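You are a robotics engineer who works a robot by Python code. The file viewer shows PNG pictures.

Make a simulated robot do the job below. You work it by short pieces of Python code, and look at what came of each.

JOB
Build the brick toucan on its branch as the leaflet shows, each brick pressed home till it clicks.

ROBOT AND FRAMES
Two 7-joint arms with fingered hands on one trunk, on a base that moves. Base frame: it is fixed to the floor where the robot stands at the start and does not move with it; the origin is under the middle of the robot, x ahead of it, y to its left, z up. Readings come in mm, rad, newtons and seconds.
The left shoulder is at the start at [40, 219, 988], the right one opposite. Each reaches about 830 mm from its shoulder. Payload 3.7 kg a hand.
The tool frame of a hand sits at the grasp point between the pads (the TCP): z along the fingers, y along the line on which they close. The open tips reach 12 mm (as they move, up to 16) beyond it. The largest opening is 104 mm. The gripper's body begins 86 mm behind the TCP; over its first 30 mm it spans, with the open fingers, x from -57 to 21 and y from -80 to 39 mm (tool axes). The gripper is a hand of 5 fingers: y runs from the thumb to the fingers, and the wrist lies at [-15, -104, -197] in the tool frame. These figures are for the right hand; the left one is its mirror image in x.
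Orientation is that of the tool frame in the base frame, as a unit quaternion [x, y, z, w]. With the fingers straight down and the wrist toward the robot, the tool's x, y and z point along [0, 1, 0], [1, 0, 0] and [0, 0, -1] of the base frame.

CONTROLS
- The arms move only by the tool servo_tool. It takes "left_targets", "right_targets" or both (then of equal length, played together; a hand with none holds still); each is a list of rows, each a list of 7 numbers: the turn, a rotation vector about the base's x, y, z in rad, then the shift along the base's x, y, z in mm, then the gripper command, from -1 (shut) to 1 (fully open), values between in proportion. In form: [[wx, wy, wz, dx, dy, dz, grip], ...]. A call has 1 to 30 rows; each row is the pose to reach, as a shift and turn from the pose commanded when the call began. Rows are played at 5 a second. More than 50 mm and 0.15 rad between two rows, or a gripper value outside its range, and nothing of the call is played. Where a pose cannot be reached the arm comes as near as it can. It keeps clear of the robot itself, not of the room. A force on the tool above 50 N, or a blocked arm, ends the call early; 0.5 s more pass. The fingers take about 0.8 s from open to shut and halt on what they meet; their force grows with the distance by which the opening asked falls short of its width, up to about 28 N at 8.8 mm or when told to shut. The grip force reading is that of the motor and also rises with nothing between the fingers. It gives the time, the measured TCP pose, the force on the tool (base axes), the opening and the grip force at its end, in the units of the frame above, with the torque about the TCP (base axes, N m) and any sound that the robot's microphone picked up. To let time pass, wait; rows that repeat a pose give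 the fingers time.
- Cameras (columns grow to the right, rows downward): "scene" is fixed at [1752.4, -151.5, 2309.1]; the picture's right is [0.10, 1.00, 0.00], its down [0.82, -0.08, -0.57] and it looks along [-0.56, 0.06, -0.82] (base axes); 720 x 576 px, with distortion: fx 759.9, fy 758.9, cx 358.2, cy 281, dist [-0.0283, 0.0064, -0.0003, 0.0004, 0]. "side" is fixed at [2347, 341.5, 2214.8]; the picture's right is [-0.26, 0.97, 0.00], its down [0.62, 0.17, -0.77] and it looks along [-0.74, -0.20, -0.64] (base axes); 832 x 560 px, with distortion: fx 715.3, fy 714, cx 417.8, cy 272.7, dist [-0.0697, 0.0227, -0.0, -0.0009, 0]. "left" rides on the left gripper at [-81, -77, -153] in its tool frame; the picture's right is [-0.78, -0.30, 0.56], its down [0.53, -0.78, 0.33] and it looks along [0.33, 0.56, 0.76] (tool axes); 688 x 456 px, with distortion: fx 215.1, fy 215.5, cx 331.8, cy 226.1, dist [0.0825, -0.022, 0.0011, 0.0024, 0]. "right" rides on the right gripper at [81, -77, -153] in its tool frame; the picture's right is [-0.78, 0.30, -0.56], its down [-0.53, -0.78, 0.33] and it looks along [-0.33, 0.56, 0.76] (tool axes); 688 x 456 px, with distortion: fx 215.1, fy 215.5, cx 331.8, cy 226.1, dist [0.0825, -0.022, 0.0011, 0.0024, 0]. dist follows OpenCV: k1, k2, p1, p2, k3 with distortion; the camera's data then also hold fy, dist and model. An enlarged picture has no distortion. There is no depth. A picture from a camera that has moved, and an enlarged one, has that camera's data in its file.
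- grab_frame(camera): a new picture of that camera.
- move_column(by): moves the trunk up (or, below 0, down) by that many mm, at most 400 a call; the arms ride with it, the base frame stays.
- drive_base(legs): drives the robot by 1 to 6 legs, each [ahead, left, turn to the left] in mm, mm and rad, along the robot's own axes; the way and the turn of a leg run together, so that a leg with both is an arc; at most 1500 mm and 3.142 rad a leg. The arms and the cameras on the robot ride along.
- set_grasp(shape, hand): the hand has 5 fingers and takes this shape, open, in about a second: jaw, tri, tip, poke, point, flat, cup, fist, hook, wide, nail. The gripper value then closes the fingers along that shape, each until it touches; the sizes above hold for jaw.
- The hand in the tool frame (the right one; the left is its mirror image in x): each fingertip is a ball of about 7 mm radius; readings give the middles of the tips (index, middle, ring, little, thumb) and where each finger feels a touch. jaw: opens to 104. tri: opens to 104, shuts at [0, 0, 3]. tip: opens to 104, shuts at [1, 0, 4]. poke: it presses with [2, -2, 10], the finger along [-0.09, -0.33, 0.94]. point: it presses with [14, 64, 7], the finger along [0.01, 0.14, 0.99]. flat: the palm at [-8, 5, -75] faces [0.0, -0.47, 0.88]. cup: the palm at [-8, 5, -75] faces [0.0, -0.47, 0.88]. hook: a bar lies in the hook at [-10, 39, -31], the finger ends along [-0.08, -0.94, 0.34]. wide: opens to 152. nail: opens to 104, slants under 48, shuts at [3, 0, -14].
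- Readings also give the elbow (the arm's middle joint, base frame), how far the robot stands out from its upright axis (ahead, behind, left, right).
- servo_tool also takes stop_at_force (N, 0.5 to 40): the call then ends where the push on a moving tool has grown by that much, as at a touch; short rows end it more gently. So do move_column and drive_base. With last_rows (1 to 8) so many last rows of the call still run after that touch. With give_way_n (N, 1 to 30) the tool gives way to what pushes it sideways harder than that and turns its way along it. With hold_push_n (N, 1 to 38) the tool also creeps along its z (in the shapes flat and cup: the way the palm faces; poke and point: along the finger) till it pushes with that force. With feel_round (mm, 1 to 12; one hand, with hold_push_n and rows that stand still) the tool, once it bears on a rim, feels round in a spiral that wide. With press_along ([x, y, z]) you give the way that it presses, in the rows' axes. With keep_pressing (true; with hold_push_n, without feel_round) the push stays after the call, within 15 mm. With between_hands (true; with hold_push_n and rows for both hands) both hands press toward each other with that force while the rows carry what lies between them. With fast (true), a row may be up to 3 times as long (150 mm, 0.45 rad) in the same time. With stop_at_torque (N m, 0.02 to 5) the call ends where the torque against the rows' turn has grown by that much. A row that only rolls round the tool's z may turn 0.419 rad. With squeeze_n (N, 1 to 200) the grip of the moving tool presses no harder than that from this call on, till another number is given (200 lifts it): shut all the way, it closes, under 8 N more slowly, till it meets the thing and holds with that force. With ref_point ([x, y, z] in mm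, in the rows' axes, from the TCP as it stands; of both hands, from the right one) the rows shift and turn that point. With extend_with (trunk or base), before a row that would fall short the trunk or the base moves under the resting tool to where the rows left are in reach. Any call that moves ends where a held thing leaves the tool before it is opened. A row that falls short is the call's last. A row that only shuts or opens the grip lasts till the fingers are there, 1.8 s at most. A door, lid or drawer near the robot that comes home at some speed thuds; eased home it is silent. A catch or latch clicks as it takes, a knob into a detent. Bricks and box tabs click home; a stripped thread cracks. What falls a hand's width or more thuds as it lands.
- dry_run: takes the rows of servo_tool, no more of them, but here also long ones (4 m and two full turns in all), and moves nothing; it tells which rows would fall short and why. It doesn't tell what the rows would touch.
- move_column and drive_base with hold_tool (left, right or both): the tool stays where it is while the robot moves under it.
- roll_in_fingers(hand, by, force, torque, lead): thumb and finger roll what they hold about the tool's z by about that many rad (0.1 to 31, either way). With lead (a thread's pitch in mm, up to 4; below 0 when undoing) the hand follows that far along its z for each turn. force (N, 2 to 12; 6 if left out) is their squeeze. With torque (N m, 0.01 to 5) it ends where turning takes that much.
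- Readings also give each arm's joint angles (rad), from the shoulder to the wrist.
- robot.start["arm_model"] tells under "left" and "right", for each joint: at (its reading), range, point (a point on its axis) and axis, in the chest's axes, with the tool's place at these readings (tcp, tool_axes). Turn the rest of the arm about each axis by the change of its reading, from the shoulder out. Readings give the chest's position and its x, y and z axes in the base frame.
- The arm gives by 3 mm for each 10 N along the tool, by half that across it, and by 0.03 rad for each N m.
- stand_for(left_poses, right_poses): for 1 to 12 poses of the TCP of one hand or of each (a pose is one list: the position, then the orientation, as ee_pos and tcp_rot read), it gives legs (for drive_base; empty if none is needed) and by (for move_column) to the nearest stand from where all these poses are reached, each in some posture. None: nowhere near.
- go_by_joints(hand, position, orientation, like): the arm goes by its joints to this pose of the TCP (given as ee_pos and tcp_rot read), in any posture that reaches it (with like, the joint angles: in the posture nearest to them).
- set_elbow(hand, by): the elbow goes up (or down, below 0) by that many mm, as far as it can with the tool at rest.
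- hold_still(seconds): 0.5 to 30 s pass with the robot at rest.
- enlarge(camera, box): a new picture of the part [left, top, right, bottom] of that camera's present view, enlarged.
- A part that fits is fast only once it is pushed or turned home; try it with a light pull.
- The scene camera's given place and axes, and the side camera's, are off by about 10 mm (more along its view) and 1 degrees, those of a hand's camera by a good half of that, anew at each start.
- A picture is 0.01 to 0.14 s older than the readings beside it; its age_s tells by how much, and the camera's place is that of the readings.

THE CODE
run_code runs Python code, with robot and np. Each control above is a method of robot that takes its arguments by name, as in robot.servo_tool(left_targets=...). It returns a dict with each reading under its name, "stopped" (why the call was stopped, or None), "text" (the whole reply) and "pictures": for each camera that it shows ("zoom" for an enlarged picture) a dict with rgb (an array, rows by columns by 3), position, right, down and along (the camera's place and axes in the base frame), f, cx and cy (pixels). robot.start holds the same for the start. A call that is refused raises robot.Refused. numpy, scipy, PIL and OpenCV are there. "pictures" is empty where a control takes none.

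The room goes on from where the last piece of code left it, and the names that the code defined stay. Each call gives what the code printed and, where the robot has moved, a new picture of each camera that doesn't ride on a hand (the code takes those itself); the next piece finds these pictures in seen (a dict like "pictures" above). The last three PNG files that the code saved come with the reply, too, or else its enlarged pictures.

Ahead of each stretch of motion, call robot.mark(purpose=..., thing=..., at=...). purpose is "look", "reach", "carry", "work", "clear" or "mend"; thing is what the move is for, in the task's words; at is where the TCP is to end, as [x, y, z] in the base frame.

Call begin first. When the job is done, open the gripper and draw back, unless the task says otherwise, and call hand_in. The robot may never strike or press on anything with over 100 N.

Request:
begin()

```text
The code runs in /workdir/runs/start0.
clock: 0.0
left_ee_pos: [422.7, 181.4, 948.8]
left_tcp_rot: [0.707, 0.707, -0.001, -0.001]
left_force: [0.1, 0.0, -0.1]
left_ft_torque: [-0.05, 0.0, -0.01]
left_width: 103.7
left_finger_force: 0.1
left_shape: jaw
left_fingertips: [[-5.8, 58.1, 3.2], [11.8, 59.1, 3.8], [28.3, 59.9, -0.5], [42.1, 56.4, -19.6], [0.1, -58.4, 1.7]]
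left_joint angles: [1.435, 0.761, -0.777, 2.171, 1.201, -2.011, 1.105]
left_elbow: [277.6, 426.8, 968.4]
right_ee_pos: [501.9, -263.6, 968.3]
right_tcp_rot: [0.707, 0.707, -0.001, -0.001]
right_force: [-0.4, 0.1, 0.1]
right_ft_torque: [0.0, 0.0, 0.0]
right_width: 103.6
right_finger_force: 0.1
right_shape: jaw
right_fingertips: [[6.0, 58.1, 3.2], [-10.2, 59.5, 3.8], [-27.7, 59.2, 0.6], [-43.6, 57.8, -19.0], [0.5, -58.7, 2.0]]
right_joint angles: [1.447, 0.869, -0.771, 1.84, 1.15, -1.833, 0.721]
right_elbow: [254.2, -450.8, 975.0]
trunk travel left (down, up): [-225.0, 246.0]
robot x, y, heading: [0.4, 0.3, 0.005]
stands out: [577.0, 428.0, 503.0, 532.0]
chest position: [1.5, 0.0, 987.9]
chest axes: [[1.0, 0.0, -0.0014], [0.0, 1.0, 0.0003], [0.0014, -0.0003, 1.0]]
at 0 s; pictures: scene, side
```

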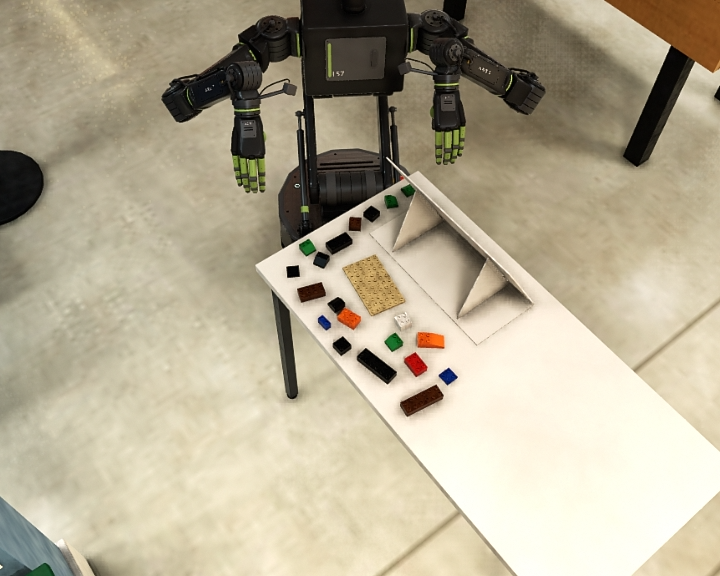

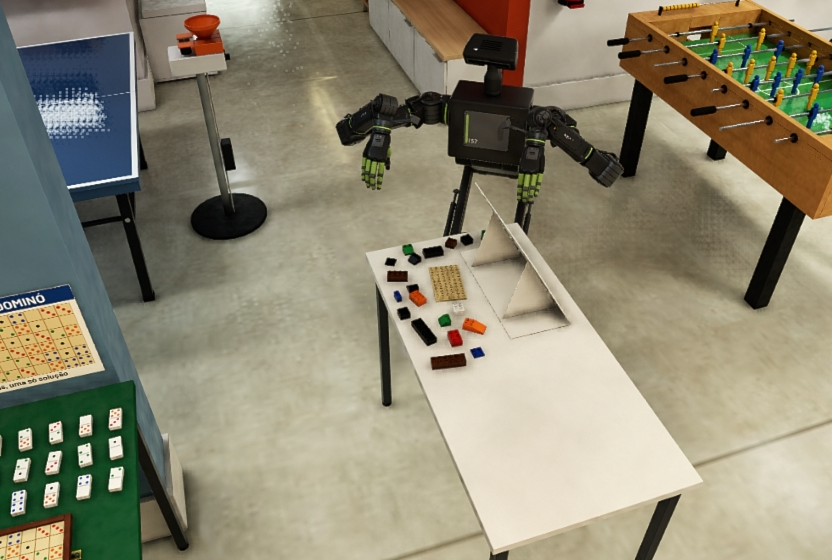

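```python
from PIL import Image
import json
print(robot.start.keys())
print({k:(v if k!='pictures' else None) for k,v in robot.start.items() if k in ('arm_model',)})
def save(p,name): Image.fromarray(np.asarray(p['rgb']).astype(np.uint8)).save(name)
r=robot.enlarge(camera='scene',box=[250,150,550,430]); p=r['pictures']['zoom']; save(p,'a.png'); print({k:v for k,v in p.items() if k!='rgb'}, p['rgb'].shape)
r=robot.grab_frame(camera='left'); p=r['pictures']['left']; save(p,'b.png'); print({k:v for k,v in p.items() if k!='rgb'})
r=robot.grab_frame(camera='right'); p=r['pictures']['right']; save(p,'c.png'); print({k:v for k,v in p.items() if k!='rgb'})
```

```text
dict_keys(['stopped', 'text', 'clock', 'left_ee_pos', 'left_tcp_rot', 'left_force', 'left_ft_torque', 'left_width', 'left_finger_force', 'left_shape', 'left_fingertips', 'left_joint angles', 'left_elbow', 'right_ee_pos', 'right_tcp_rot', 'right_force', 'right_ft_torque', 'right_width', 'right_finger_force', 'right_shape', 'right_fingertips', 'right_joint angles', 'right_elbow', 'trunk travel left (down, up)', 'robot x, y, heading', 'stands out', 'chest position', 'chest axes', 'pictures', 'arm_model'])
{'arm_model': {'left': {'at': [1.43501, 0.76027, -0.77615, 2.17189, 1.20079, -2.01079, 1.10514], 'range': [[-1.15192, 2.96706], [-0.40143, 2.56563], [-2.56563, 2.56563], [0.03491, 2.51327], [-2.86234, 2.86234], [-2.00713, 2.00713], [-3.00197, 3.00197]], 'point': [[38.6, 150.9, 0.6], [38.6, 219.4, 0.6], [107.0, 285.0, -8.7], [277.9, 427.8, -17.4], [302.5, 357.7, 43.1], [315.9, 196.8, 159.5], [349.1, 196.8, 115.7]], 'axis': [[0.0, -1.0, 0.0003], [0.1339, 0.0003, 0.991], [-0.7182, -0.6891, 0.0973], [0.3935, -0.5173, -0.76], [-0.0673, 0.8082, -0.585], [-0.7125, -0.4494, -0.5389], [-0.6032, 0.0001, 0.7976]], 'slides': [False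, False, False, False, False, False, False], 'tcp': [420.7, 181.8, -37.5], 'tool_axes': [[-0.0002, 1.0, -0.0003], [1.0, 0.0002, 0.0018], [0.0018, -0.0003, -1.0]]}, 'right': {'at': [1.44775, 0.86917, -0.77091, 1.83923, 1.15035, -1.83329, 0.72012], 'range': [[-1.15192, 2.96706], [-0.40143, 2.56563], [-2.56563, 2.56563], [0.03491, 2.51327], [-2.86234, 2.86234], [-2.00713, 2.00713], [-3.00197, 3.00197]], 'point': [[38.6, -150.3, 0.7], [38.6, -218.8, 0.7], [99.6, -291.5, -6.7], [254.2, -452.1, -11.1], [309.4, -404.8, 51.2], [393.7, -278.1, 179.6], [426.9, -278.1, 135.7]], 'axis': [[0.0, -1.0, 0.0003], [-0.1214, -0.0003, -0.9926], [0.6407, -0.7638, -0.0781], [-0.4592, -0.4628, 0.7583], [0.4233, 0.6365, 0.6447], [0.5255, -0.7522, 0.3975], [0.6029, -0.0004, -0.7978]], 'slides': [False, False, False, False, False, False, False], 'tcp': [498.5, -263.2, -17.5], 'tool_axes': [[0.0008, 1.0, 0.0001], [1.0, -0.0008, 0.0014], [0.0014, 0.0001, -1.0]]}}}
{'position': array([1752.4, -151.5, 2309.1]), 'right': array([0.0984, 0.9951, 0.    ]), 'down': array([ 0.8194, -0.0811, -0.5674]), 'along': array([-0.5647,  0.0559, -0.8234]), 'f': 1563.9, 'cx': 273.7, 'cy': 270.5, 'age_s': 0.027} (579, 720, 3)
{'position': array([ 346.5,   99. , 1101.6]), 'right': array([-0.2971, -0.7761, -0.5563]), 'down': array([-0.7769,  0.5352, -0.3318]), 'along': array([ 0.5551,  0.3337, -0.7619]), 'f': 215.1, 'cx': 331.8, 'cy': 226.1, 'fy': 215.5, 'dist': array([ 0.0825, -0.022 ,  0.0011,  0.0024,  0.    ]), 'model': 'radial', 'age_s': 0.027}
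{'position': array([ 426.1, -182.6, 1122.1]), 'right': array([ 0.2963, -0.7762,  0.5565]), 'down': array([-0.7777, -0.5344, -0.3313]), 'along': array([ 0.5545, -0.3346, -0.7619]), 'f': 215.1, 'cx': 331.8, 'cy': 226.1, 'fy': 215.5, 'dist': array([ 0.0825, -0.022 ,  0.0011,  0.0024,  0.    ]), 'model': 'radial', 'age_s': 0.034}
at 0 s; pictures: a.png, b.png, c.png
```

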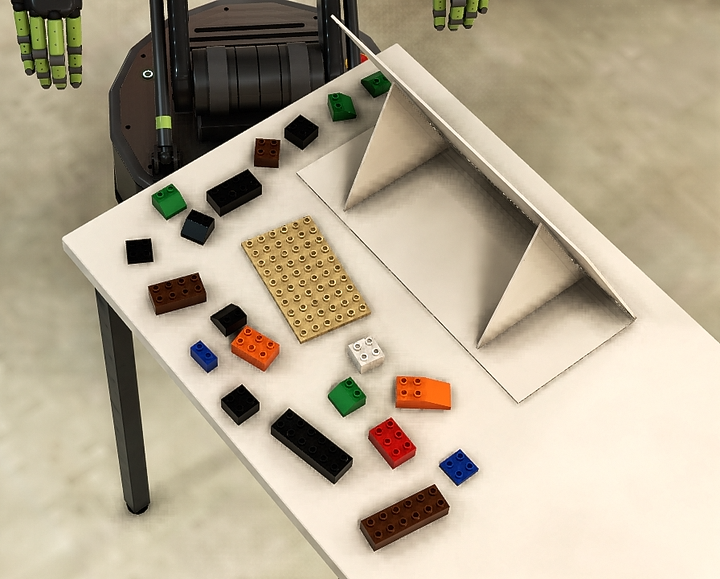

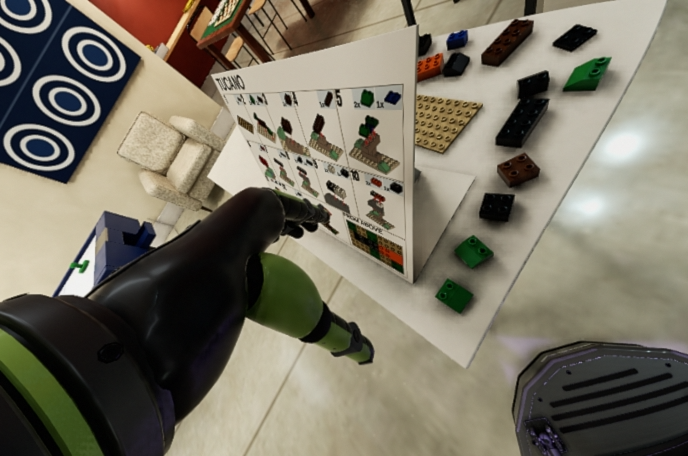

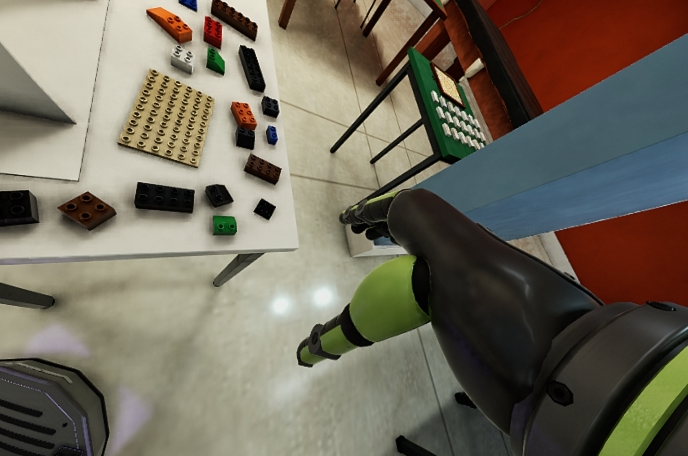

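```python
r=robot.enlarge(camera='left',box=[200,15,440,295]); p=r['pictures']['zoom']; save(p,'a.png'); print({k:v for k,v in p.items() if k!='rgb'}, p['rgb'].shape)
r=robot.enlarge(camera='left',box=[300,70,420,190]); p=r['pictures']['zoom']; save(p,'b.png'); print({k:v for k,v in p.items() if k!='rgb'}, p['rgb'].shape)
r=robot.enlarge(camera='left',box=[215,70,335,190]); p=r['pictures']['zoom']; save(p,'c.png'); print({k:v for k,v in p.items() if k!='rgb'}, p['rgb'].shape)
```

```text
{'position': array([ 346.5,   99. , 1101.6]), 'right': array([-0.2971, -0.7761, -0.5563]), 'down': array([-0.7769,  0.5352, -0.3318]), 'along': array([ 0.5551,  0.3337, -0.7619]), 'f': 362.3, 'cx': 363.3, 'cy': 337.4, 'age_s': 0.027} (452, 688, 3)
{'position': array([ 346.5,   99. , 1101.6]), 'right': array([-0.2971, -0.7761, -0.5563]), 'down': array([-0.7769,  0.5352, -0.3318]), 'along': array([ 0.5551,  0.3337, -0.7619]), 'f': 843.9, 'cx': 236.1, 'cy': 591.5, 'age_s': 0.027} (452, 688, 3)
{'position': array([ 346.5,   99. , 1101.6]), 'right': array([-0.2971, -0.7761, -0.5563]), 'down': array([-0.7769,  0.5352, -0.3318]), 'along': array([ 0.5551,  0.3337, -0.7619]), 'f': 842.1, 'cx': 562.1, 'cy': 590.6, 'age_s': 0.027} (452, 688, 3)
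at 0 s; pictures: a.png, b.png, c.png
```

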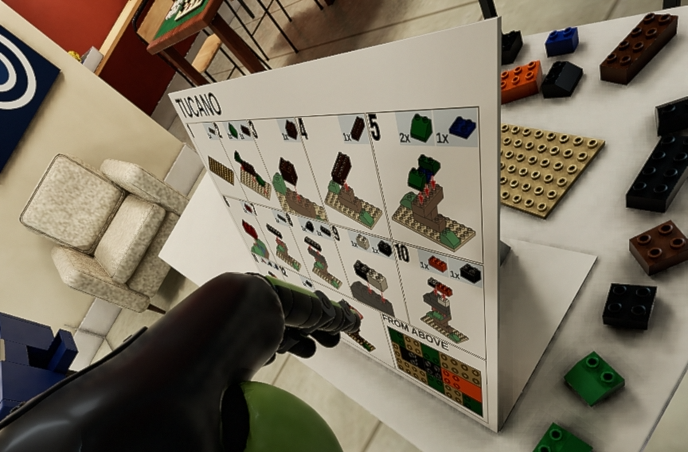

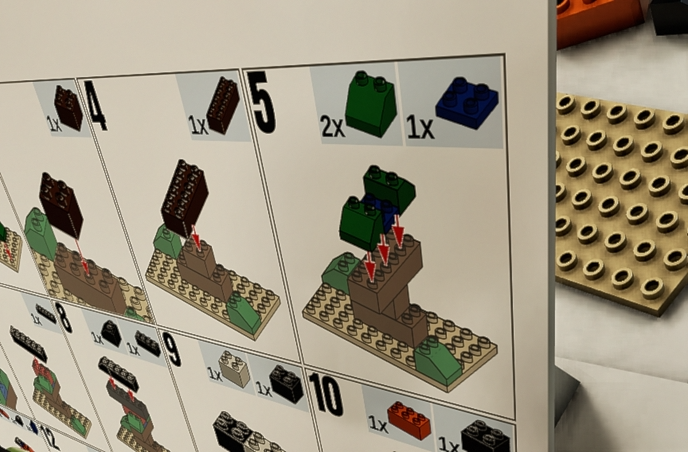

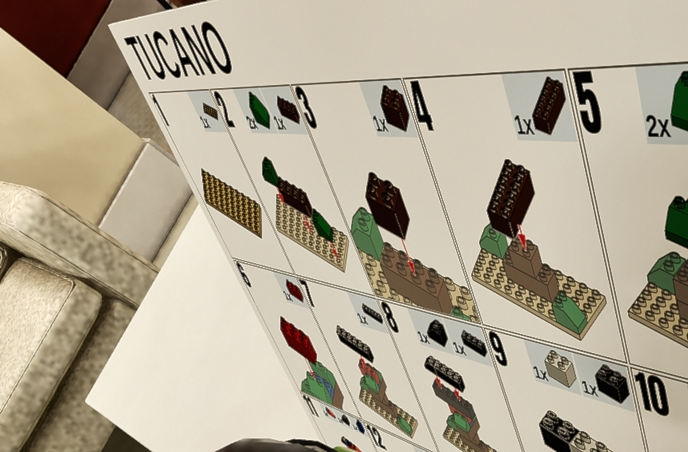

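```python
import cv2, pickle, os
from scipy.spatial.transform import Rotation as Rot
def camR(p): return np.array([p['right'],p['down'],p['along']],float)
def ray(p,u,v):
    fx=p['f']; fy=p.get('fy',fx)
    if 'dist' in p and p['dist'] is not None:
        K=np.array([[fx,0,p['cx']],[0,fy,p['cy']],[0,0,1.]])
        x,y=cv2.undistortPointsIter(np.array([[[u,v]]],float),K,np.array(p['dist'],float),None,None,(3,100,1e-9))[0,0]
    else: x,y=(u-p['cx'])/fx,(v-p['cy'])/fy
    d=camR(p).T@np.array([x,y,1.]); return np.array(p['position'],float),d/np.linalg.norm(d)
def proj(p,P):
    P=np.atleast_2d(np.array(P,float)); c=(P-np.array(p['position']))@camR(p).T
    x=c[:,0]/c[:,2]; y=c[:,1]/c[:,2]
    if 'dist' in p and p['dist'] is not None:
        k1,k2,p1,p2,k3=p['dist']; r2=x*x+y*y; g=1+k1*r2+k2*r2*r2+k3*r2**3
        x,y=x*g+2*p1*x*y+p2*(r2+2*x*x), y*g+p1*(r2+2*y*y)+2*p2*x*y
    return np.stack([p['f']*x+p['cx'],p.get('fy',p['f'])*y+p['cy']],1)
def onz(p,u,v,z):
    o,d=ray(p,u,v); return o+d*(z-o[2])/d[2]
def tri(*obs):
    A=np.zeros((3,3));b=np.zeros(3);R=[]
    for p,u,v in obs:
        o,d=ray(p,u,v); M=np.eye(3)-np.outer(d,d); A+=M;b+=M@o;R.append((M,o))
    X=np.linalg.solve(A,b); return X,[round(float(np.linalg.norm(M@(X-o))),1) for M,o in R]
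def zoom(cam,box): return robot.enlarge(camera=cam,box=[int(b) for b in box])['pictures']['zoom']
def frame(cam): return robot.grab_frame(camera=cam)['pictures'][cam]
np.set_printoptions(precision=2,suppress=True,linewidth=160)
S0=robot.start['pictures']['scene']; D0=robot.start['pictures']['side']; L0=frame('left'); R0=frame('right')
print({k:v for k,v in S0.items() if k!='rgb'})
# table corners
print(tri((S0,256,265),(D0,365,252),(R0,298,249)))
print(tri((S0,417,171),(D0,517,223),(L0,467,367)))
print(tri((R0,117,142),(S0,375,254)))
print(tri((R0,198,168),(S0,343,267)))
print(tri((L0,417,25),(S0,387,157),(D0,475,182)))
print(tri((L0,211,75),(S0,533,300)))
z1=zoom('scene',[270,190,390,286]); save(z1,'a.png')
z2=zoom('scene',[290,270,410,366]); save(z2,'b.png')
z3=zoom('scene',[350,310,490,422]); save(z3,'c.png')
```

```text
{'position': array([1752.4, -151.5, 2309.1]), 'right': array([0.1, 1. , 0. ]), 'down': array([ 0.82, -0.08, -0.57]), 'along': array([-0.56,  0.06, -0.82]), 'f': 759.9, 'cx': 358.2, 'cy': 281.0, 'fy': 758.9, 'dist': array([-0.03,  0.01, -0.  ,  0.  ,  0.  ]), 'model': 'radial', 'age_s': 0.027}
(array([ 605.96, -299.32,  753.4 ]), [4.4, 7.0, 4.5])
(array([321.26, 153.83, 754.3 ]), [9.7, 8.0, 2.4])
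(array([604.62,   6.23, 751.84]), [1.2, 1.2])
(array([638.05, -80.59, 751.63]), [0.9, 0.9])
(array([ 505.67,   36.12, 1011.32]), [5.3, 9.5, 13.0])
(array([933.26, 289.55, 989.95]), [4.6, 4.6])
at 0 s; pictures: a.png, b.png, c.png
```

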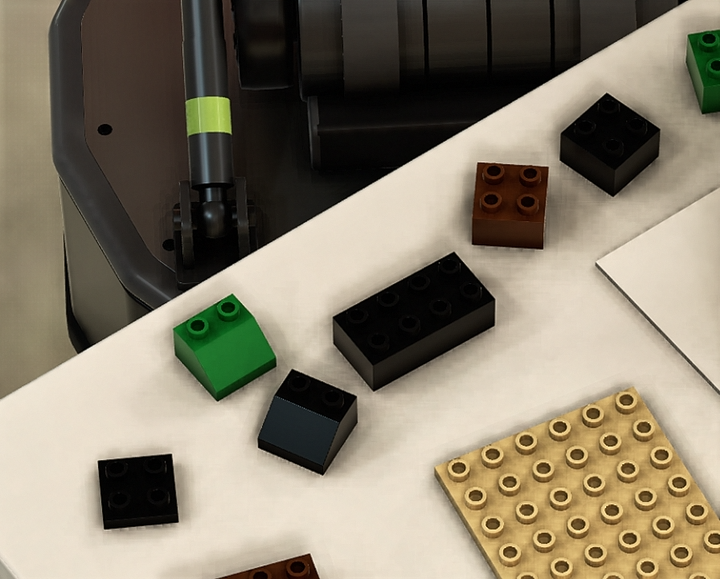

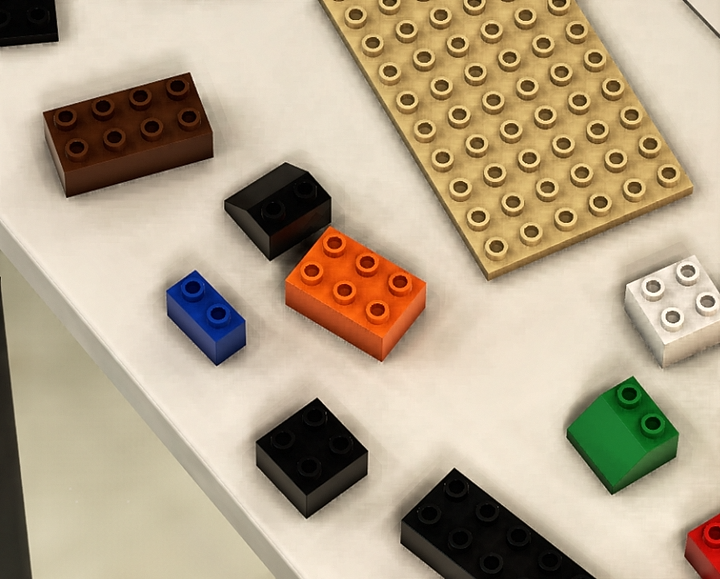

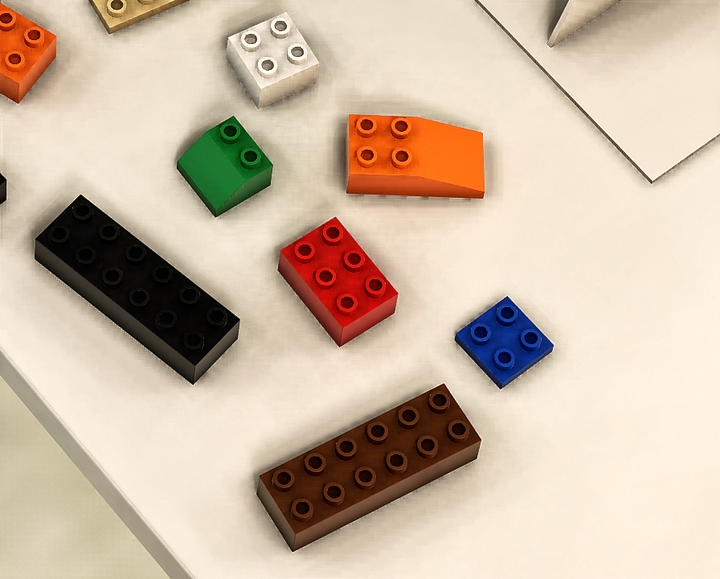

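```python
z=zoom('left',[330,200,420,290]); save(z,'a.png'); print({k:v for k,v in z.items() if k!='rgb'})
z=zoom('left',[310,160,410,236]); save(z,'b.png'); print(z['f'])
z=zoom('left',[335,85,410,135]); save(z,'c.png'); print(z['f'])
print(robot.dry_run.__doc__)
```

```text
{'position': array([ 346.5,   99. , 1101.6]), 'right': array([-0.3 , -0.78, -0.56]), 'down': array([-0.78,  0.54, -0.33]), 'along': array([ 0.56,  0.33, -0.76]), 'f': 1088.4, 'cx': 128.9, 'cy': 131.8, 'age_s': 0.027}
1289.5
2017.0
None
at 0 s; pictures: a.png, b.png, c.png
```

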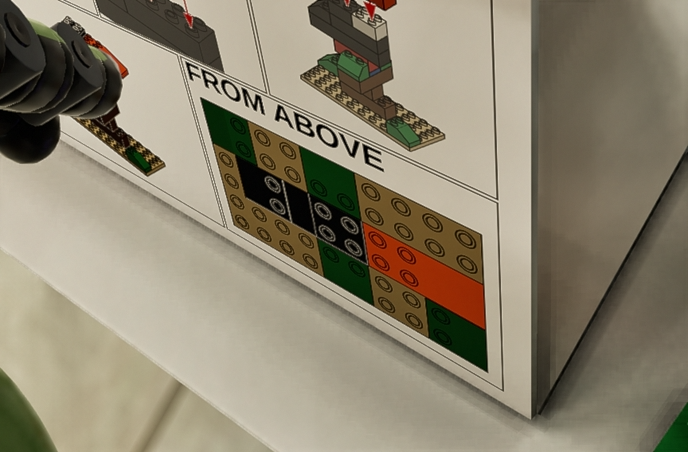

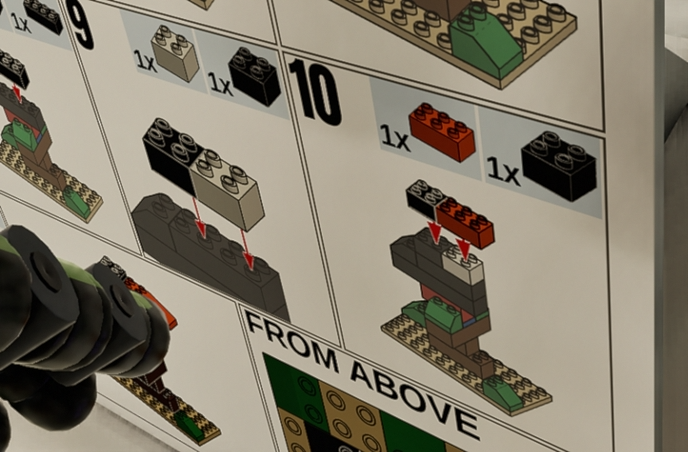

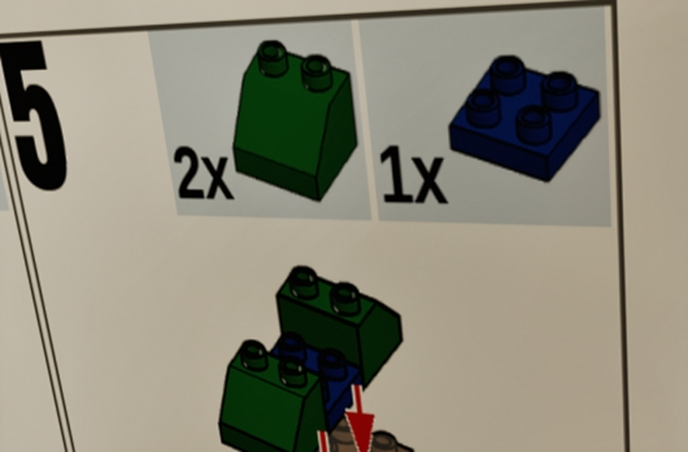

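```python
CAM={'left':(np.array([-81,-77,-153.]),),'right':(np.array([81,-77,-153.]),)}
st=robot.start
def toolR(s,h): return Rot.from_quat(s[h+'_tcp_rot']).as_matrix()
CAMT={}
for h,p in (('left',L0),('right',R0)):
    Rt=toolR(st,h); CAMT[h]=(Rt.T@(p['position']-np.array(st[h+'_ee_pos'])), camR(p)@Rt)
    print(h,CAMT[h])
def camat(h,pos,Rt):
    c,A=CAMT[h]; M=A@Rt.T
    return dict(position=np.array(pos)+Rt@c,right=M[0],down=M[1],along=M[2],f=215.1,fy=215.5,cx=331.8,cy=226.1,dist=L0['dist'])
print('bottom near',onz(L0,413,283,752), 'base corners',onz(S0,533,305,751),onz(S0,478,344,751),onz(S0,369,233,751))
bn=onz(L0,413,283,752); bf=onz(S0,533,305,751)
print(tri((L0,417,25),(S0,387,157)), tri((L0,211,75),(S0,533,300)), tri((L0,211,75),(S0,516,281)))
z=zoom('scene',[440,220,560,350]); save(z,'a.png')
z=zoom('side',[440,170,590,350]); save(z,'b.png')
z=zoom('scene',[360,140,460,230]); save(z,'c.png')
```

```text
left (array([ -82.4 ,  -76.63, -152.58]), array([[-0.78, -0.3 ,  0.56],
       [ 0.54, -0.78,  0.33],
       [ 0.33,  0.56,  0.76]]))
right (array([  81.  ,  -76.23, -153.58]), array([[-0.78,  0.29, -0.56],
       [-0.53, -0.78,  0.33],
       [-0.33,  0.56,  0.76]]))
bottom near [427.39 160.38 752.  ] base corners [796.71 371.68 751.  ] [891.35 217.48 751.  ] [535.36  -2.77 751.  ]
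(array([ 510.31,   38.29, 1003.74]), [1.3, 1.3]) (array([933.26, 289.55, 989.95]), [4.6, 4.6]) (array([884.59, 268.5 , 997.1 ]), [1.3, 1.3])
at 0 s; pictures: a.png, b.png, c.png
```

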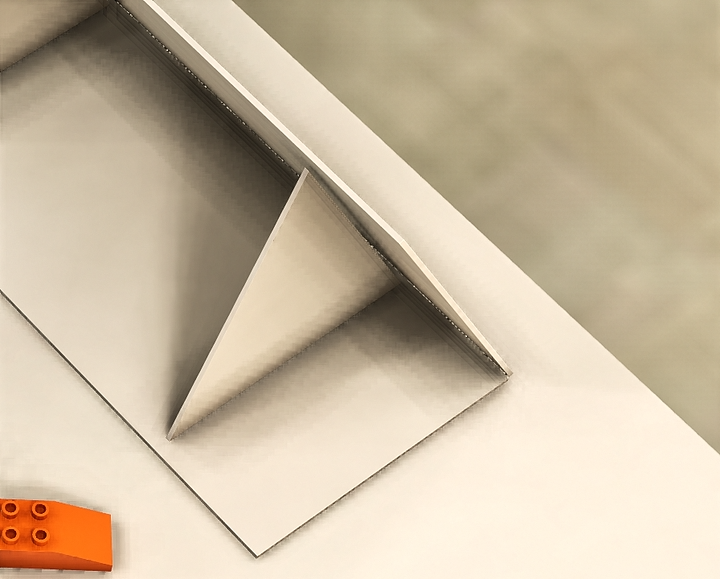

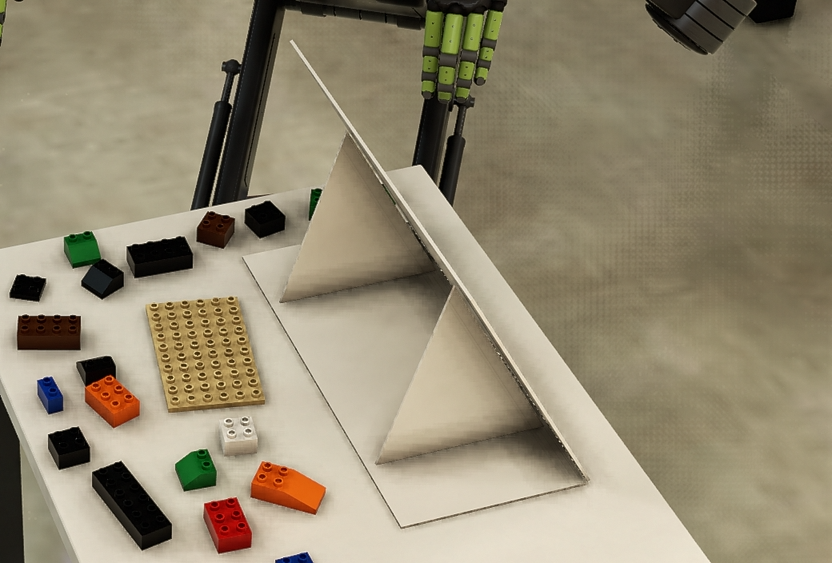

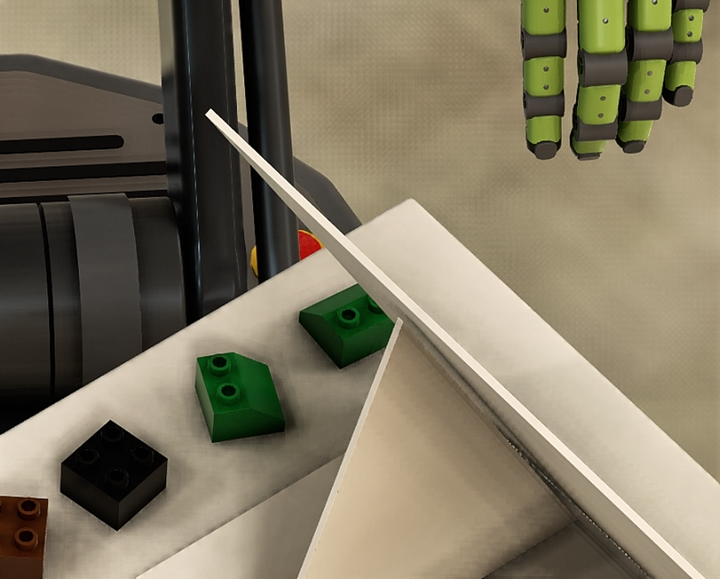

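```python
LC=np.array([[880,250,1003],[510,38,1004],[427,160,752],[797,372,751.]])  # TL,TR,BR,BL
mask=np.zeros((456,688),np.uint8)
cv2.fillPoly(mask,[np.array([[0,290],[90,290],[200,218],[245,184],[290,186],[335,208],[335,235],[305,245],[325,290],[380,345],[372,370],[330,360],[250,325],[200,400],[165,456],[0,456]])],255)
HM={'left':mask}
dist=cv2.distanceTransform(255-mask,cv2.DIST_L2,5)
G=np.array([LC[0]*(1-a)*(1-b)+LC[1]*a*(1-b)+LC[2]*a*b+LC[3]*(1-a)*b for a in np.linspace(0,1,7) for b in np.linspace(0,1,5)])
nrm=np.array([-0.43,0.75,0.5])
RL0=toolR(st,'left'); PL0=np.array(st['left_ee_pos'])
best=[]
rng=np.random.default_rng(0)
for i in range(60000):
    pos=PL0+rng.uniform([-50,50,-60],[300,400,150]); w=rng.uniform([-0.6,-0.7,-1.3],[0.3,0.2,0.1])
    Rt=Rot.from_rotvec(w).as_matrix()@RL0
    c=camat('left',pos,Rt)
    if ((G-c['position'])@c['along']).min()<50: continue
    uv=proj(c,G)
    if uv[:,0].min()<20 or uv[:,0].max()>668 or uv[:,1].min()<15 or uv[:,1].max()>440: continue
    if dist[uv[:,1].astype(int),uv[:,0].astype(int)].min()<8: continue
    if (pos-LC[0])@nrm<110: continue
    d=c['position']-G; n=np.linalg.norm(d,axis=1); q=((d@nrm)/n/n).min()*1000
    best.append((q-0.5*np.linalg.norm(w)-0.001*np.linalg.norm(pos-PL0),q,pos,w))
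best.sort(key=lambda t:-t[0])
for b in best[:8]: print(round(b[0],2),round(b[1],2),b[2],b[3])
d=L0['position']-G; n=np.linalg.norm(d,axis=1); print('now',((d@nrm)/n/n).min()*1000,((d@nrm)/n/n).max()*1000)
b=best[0]
r=robot.dry_run(left_targets=[[*b[3],*(b[2]-PL0),1]]); print(r['text'])
```

```text
0.87 1.59 [575.47 487.27 977.39] [-0.41 -0.34 -0.53]
0.81 1.52 [513.13 554.04 978.11] [-0.56 -0.03 -0.33]
0.81 1.57 [578.31 510.12 991.63] [-0.39 -0.37 -0.6 ]
0.78 1.4 [479.92 507.7  995.59] [-0.48  0.04 -0.3 ]
0.78 1.42 [467.07 529.98 988.27] [-0.48  0.12 -0.29]
0.77 1.54 [ 574.38  516.17 1017.26] [-0.34 -0.3  -0.65]
0.77 1.33 [438.52 475.43 955.67] [-0.5  -0.01 -0.13]
0.77 1.39 [473.33 513.44 959.19] [-0.52 -0.1  -0.25]
now 0.41025264734898215 4.12353882699947
every row is in reach
left fingertips at the last pose, as now bent (base frame): [[619.0, 457.0, 1001.0], [630.0, 469.0, 996.0], [639.0, 484.0, 995.0], [641.0, 506.0, 1005.0], [528.0, 511.0, 952.0]]
at 0 s; pictures: scene, side
```

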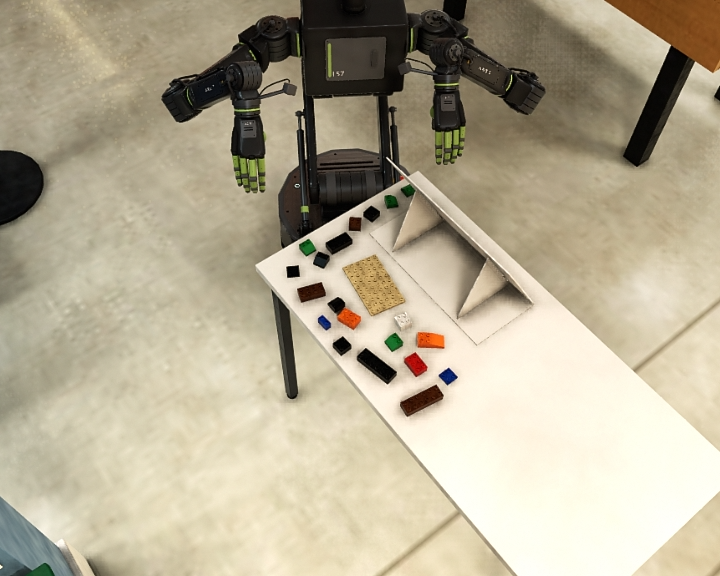

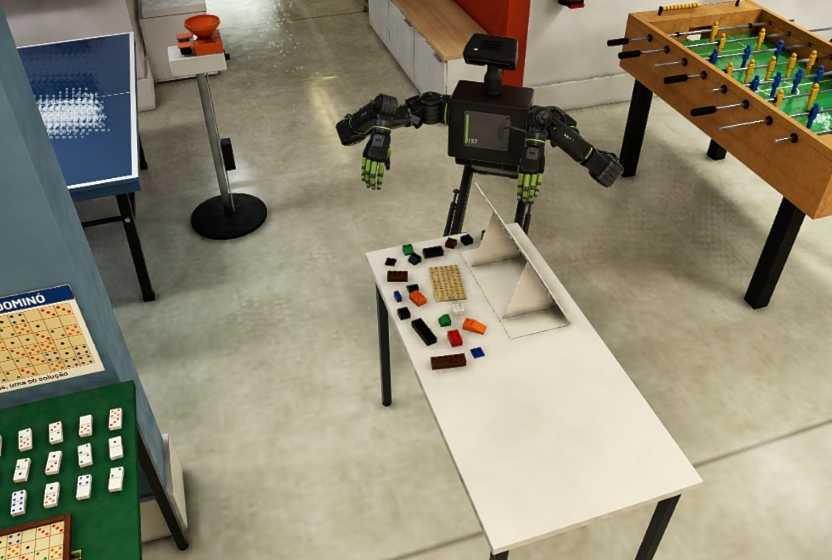

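```python
from scipy.spatial.transform import Slerp
ST=dict(robot.start)
def upd(r):
    global ST
    for k,v in r.items():
        if k not in('pictures',): ST[k]=v
    return r
def pose(h): return np.array(ST[h+'_ee_pos'],float), toolR(ST,h)
def brief(r,h):
    print('t',r.get('clock'),'stop:',r['stopped'],'| pos',r[h+'_ee_pos'],'F',r[h+'_force'],'T',r[h+'_ft_torque'],'w',r[h+'_width'],'ff',r[h+'_finger_force'],{k:v for k,v in r.items() if 'sound' in k or 'heard' in k})
def line_rows(p0,R0_,p1,R1,g0,g1,step=40,astep=0.12,ease=True,nmin=1):
    w=Rot.from_matrix(R1@R0_.T).as_rotvec(); d=np.array(p1)-p0
    k=1.35 if ease else 1
    n=max(nmin,int(np.ceil(k*max(np.linalg.norm(d)/step,np.linalg.norm(w)/astep))))
    rows=[]
    for i in range(1,n+1):
        t=i/n; s=(0.35*t+0.65*(3*t*t-2*t**3)) if ease else t
        rows.append([*(w*s),*(d*s),g0+(g1-g0)*t])
    return [[float(x) for x in r] for r in rows]
b=best[0]
robot.mark(purpose='look',thing='leaflet',at=[float(x) for x in b[2]])
rows=line_rows(PL0,RL0,b[2],Rot.from_rotvec(b[3]).as_matrix()@RL0,1,1,step=46,astep=0.14)
r=upd(robot.servo_tool(left_targets=rows)); print(r['text']); print(r['pictures'].keys())
L1=frame('left'); save(L1,'a.png'); print(proj(L1,LC))
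```

```text
clock: 3.3
left_ee_pos: [574.3, 487.1, 978.0]
left_tcp_rot: [0.843, 0.472, -0.028, 0.257]
left_force: [-0.5, 0.1, -0.6]
left_ft_torque: [-0.02, -0.02, -0.02]
left_width: 103.7
left_finger_force: 0.0
left_shape: jaw
left_fingertips: [[-5.8, 58.1, 3.2], [11.8, 59.1, 3.8], [28.3, 59.9, -0.5], [42.1, 56.4, -19.6], [0.1, -58.4, 1.7]]
left_joint angles: [1.543, 0.923, -0.565, 0.536, 1.723, -1.593, -0.778]
left_elbow: [237.7, 465.7, 998.4]
right_ee_pos: [500.4, -262.6, 967.1]
right_tcp_rot: [0.708, 0.707, -0.001, -0.001]
right_force: [-0.5, 1.1, -0.5]
right_ft_torque: [0.02, -0.06, -0.03]
right_width: 103.6
right_finger_force: 0.0
right_shape: jaw
right_fingertips: [[6.0, 58.1, 3.2], [-10.2, 59.5, 3.8], [-27.7, 59.2, 0.6], [-43.6, 57.8, -19.0], [0.5, -58.7, 2.0]]
right_joint angles: [1.449, 0.869, -0.77, 1.838, 1.152, -1.834, 0.719]
right_elbow: [254.2, -450.8, 975.0]
left joints allow a turn about the tool's z of: [0.0, -2.269]
trunk travel left (down, up): [-225.0, 246.0]
robot x, y, heading: [0.4, 0.3, 0.005]
stands out: [652.0, 428.0, 695.0, 531.0]
chest position: [2.2, 0.3, 987.1]
chest axes: [[1.0, 0.0, -0.0016], [0.0, 1.0, -0.0008], [0.0016, 0.0008, 1.0]]
dict_keys([])
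[[329.11 134.38]
 [640.74  25.64]
 [653.66 268.67]
 [350.66 259.41]]
at 3 s; pictures: scene, side, a.png
```

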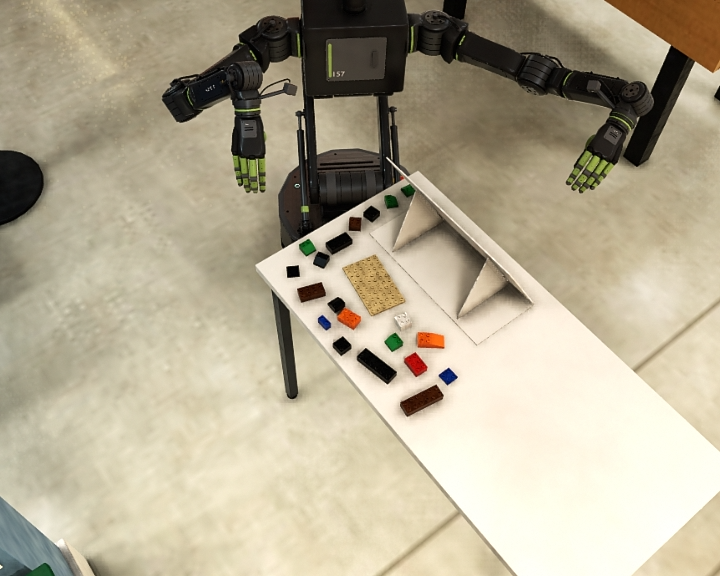

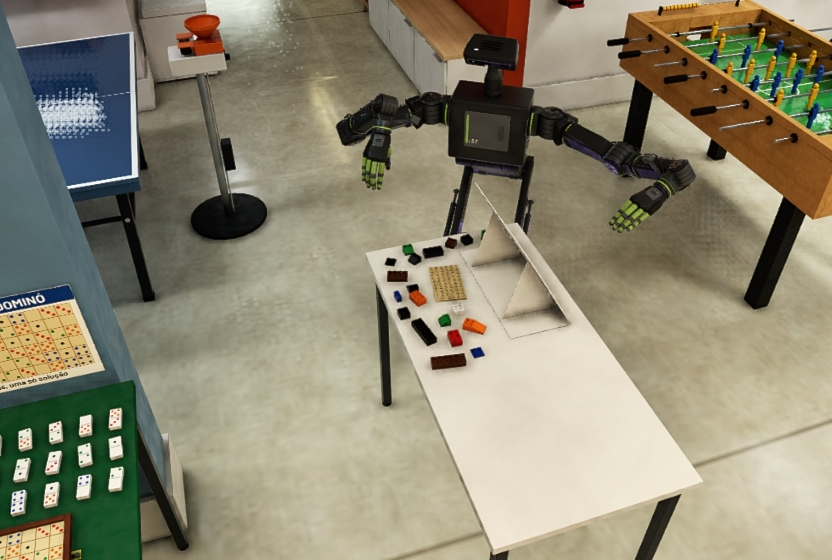

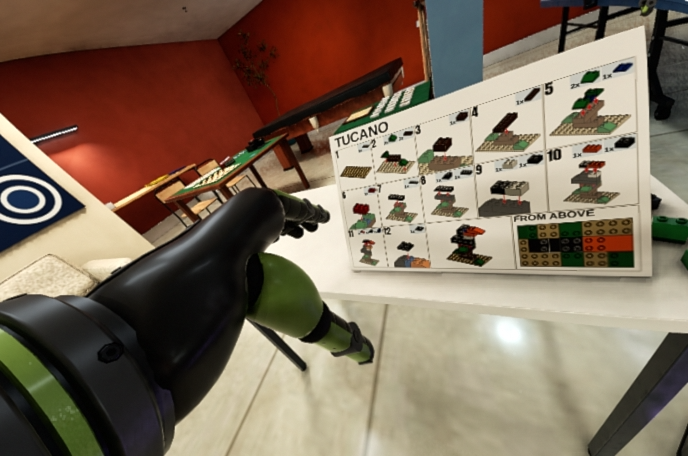

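```python
# leaflet plane from picture corners
cor=[(329,137),(645,26),(652,277),(353,271)]
K=np.array([[215.1,0,331.8],[0,215.5,226.1],[0,0,1.]])
und=cv2.undistortPoints(np.array(cor,float).reshape(-1,1,2),K,np.array(L1['dist'])).reshape(-1,2)
SC=7; W,Hh=425*SC,294*SC
Hl=cv2.getPerspectiveTransform(np.array([[0,0],[W,0],[W,Hh],[0,Hh]],np.float32),und.astype(np.float32))
def panel(x0,y0,x1,y1,sc=1):
    pts=np.array([[x0,y0],[x1,y0],[x1,y1],[x0,y1]],float)*SC
    n=cv2.perspectiveTransform(pts.reshape(-1,1,2),Hl).reshape(-1,2)
    P=L1['position']+np.c_[n,np.ones(4)]@camR(L1)*100
    uv=proj(L1,P); box=[max(0,uv[:,0].min()-2),max(0,uv[:,1].min()-2),min(688,uv[:,0].max()+3),min(456,uv[:,1].max()+3)]
    z=zoom('left',box); Kz=np.array([[z['f'],0,z['cx']],[0,z['f'],z['cy']],[0,0,1.]])
    T=np.array([[1/sc,0,x0*SC],[0,1/sc,y0*SC],[0,0,1.]])
    return cv2.warpPerspective(np.asarray(z['rgb']),Kz@Hl@T,(int((x1-x0)*SC*sc),int((y1-y0)*SC*sc)),flags=cv2.INTER_CUBIC|cv2.WARP_INVERSE_MAP)
full=np.zeros((Hh,W,3),np.uint8)
xs=[0,88,172,254,336,425]; ys=[0,30,115,200,294]
for i in range(5):
    for j in range(4):
        t=panel(xs[i],ys[j],xs[i+1],ys[j+1]); full[ys[j]*SC:ys[j]*SC+t.shape[0],xs[i]*SC:xs[i]*SC+t.shape[1]]=t
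Image.fromarray(full).save('leaflet_full.png')
Image.fromarray(full).resize((1488,1029),Image.LANCZOS).save('a.png')
Image.fromarray(full[25*SC:120*SC,0:256*SC]).save('b.png')
Image.fromarray(full[25*SC:120*SC,168*SC:]).save('c.png')
```

```text
at 3 s; pictures: a.png, b.png, c.png
```

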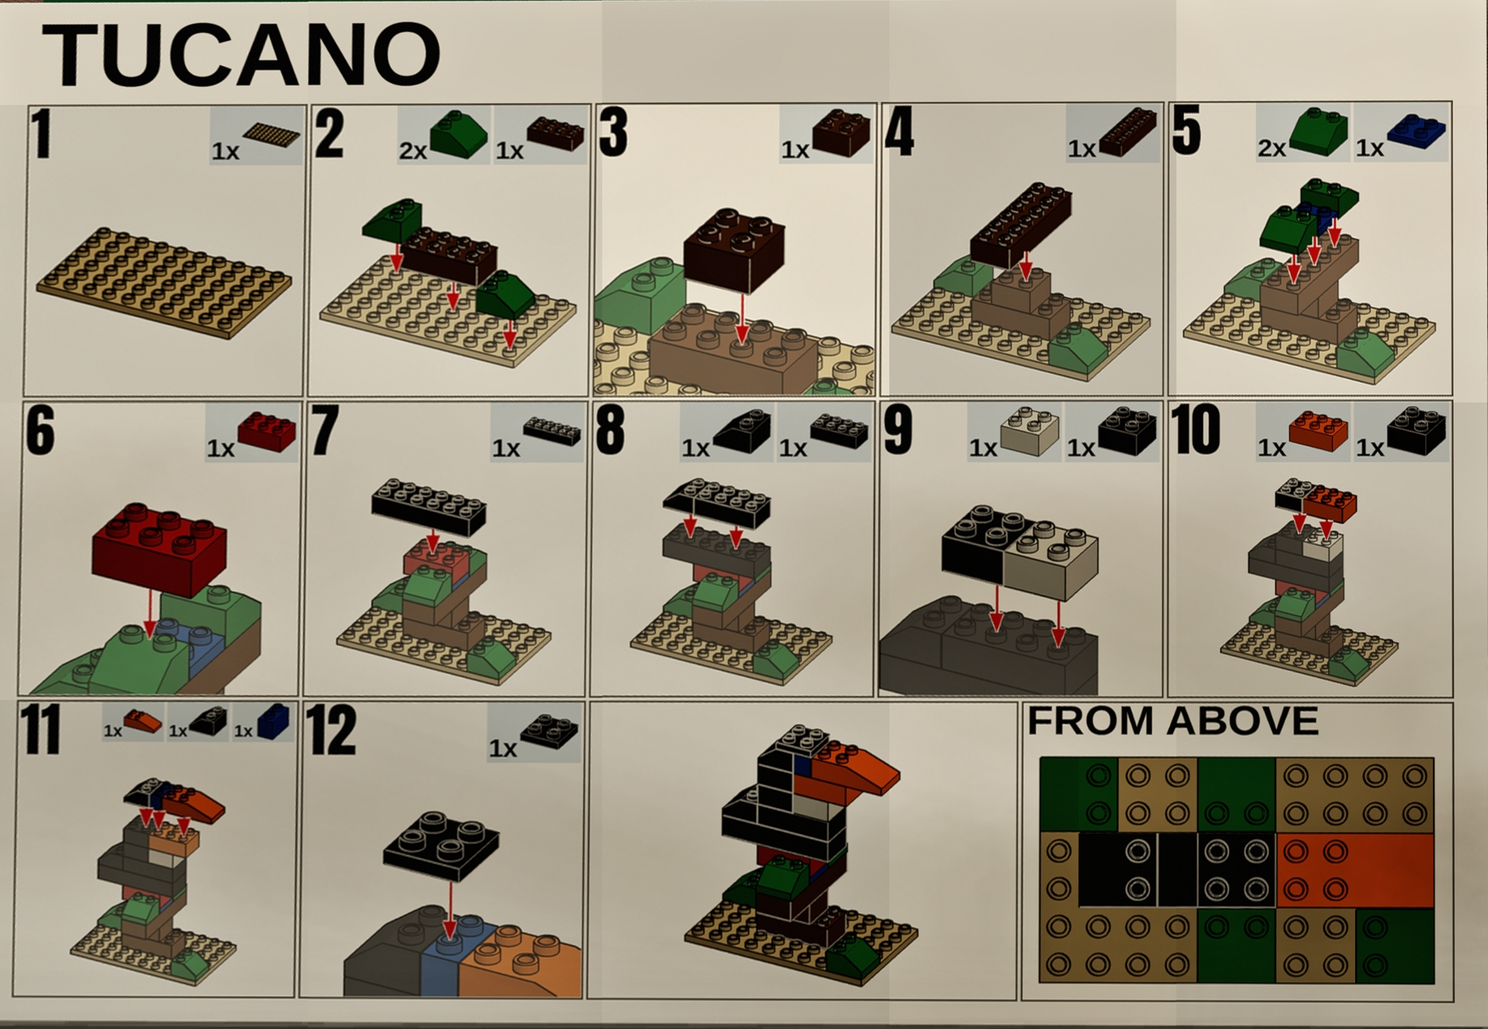

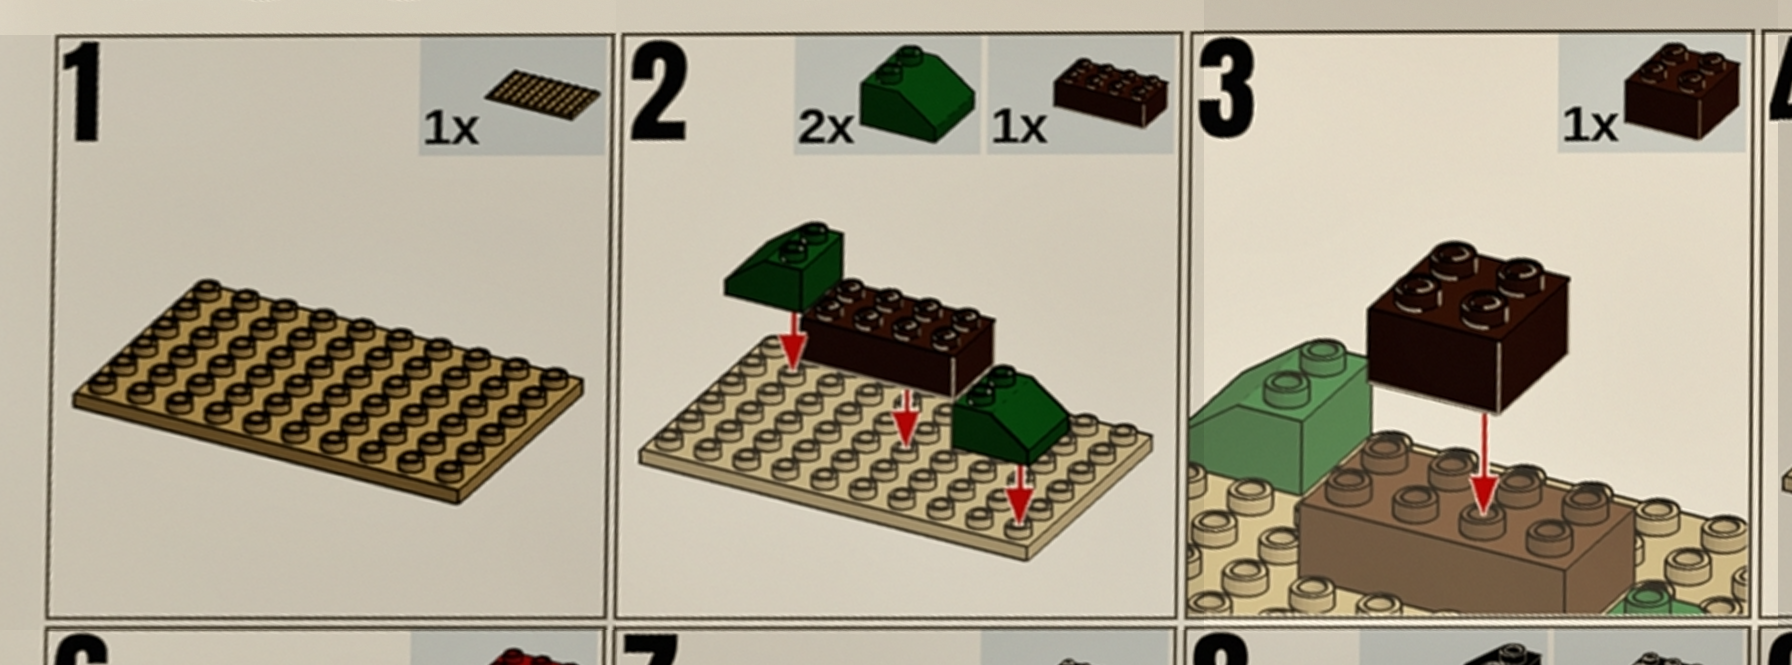

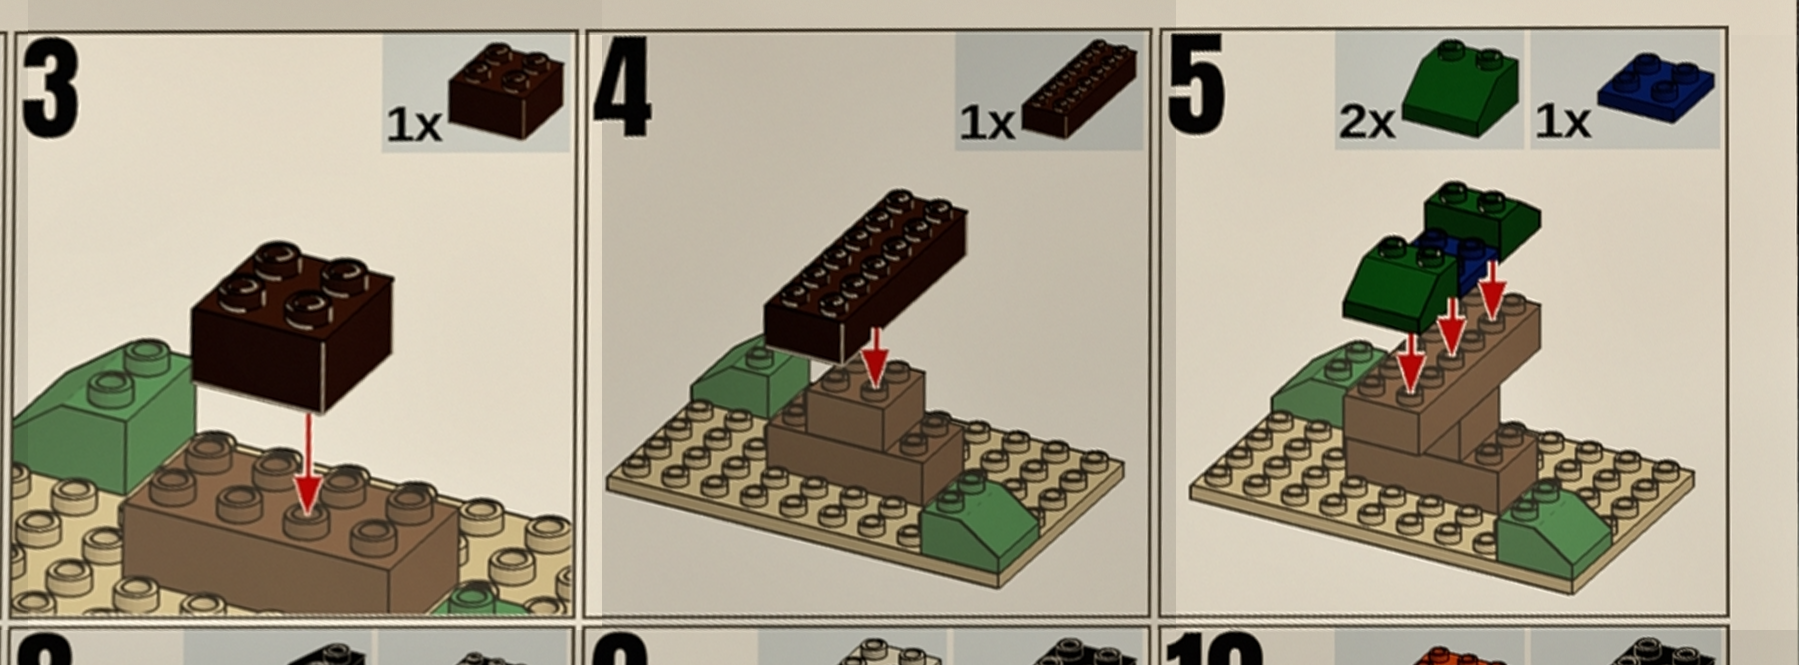

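```python
def gam(a,g=0.7): return (255*(a/255.)**g).astype(np.uint8)
Image.fromarray(gam(np.hstack([panel(3,113,88,200,1.3),panel(85,113,170,200,1.3)]))).save('a.png')
Image.fromarray(gam(np.hstack([panel(167,113,252,200,1.3),panel(331,113,416,200,1.3)]))).save('b.png')
Image.fromarray(gam(np.hstack([panel(3,199,88,286,1.3),panel(185,199,270,286,1.3)]))).save('c.png')
```

```text
at 3 s; pictures: a.png, b.png, c.png
```

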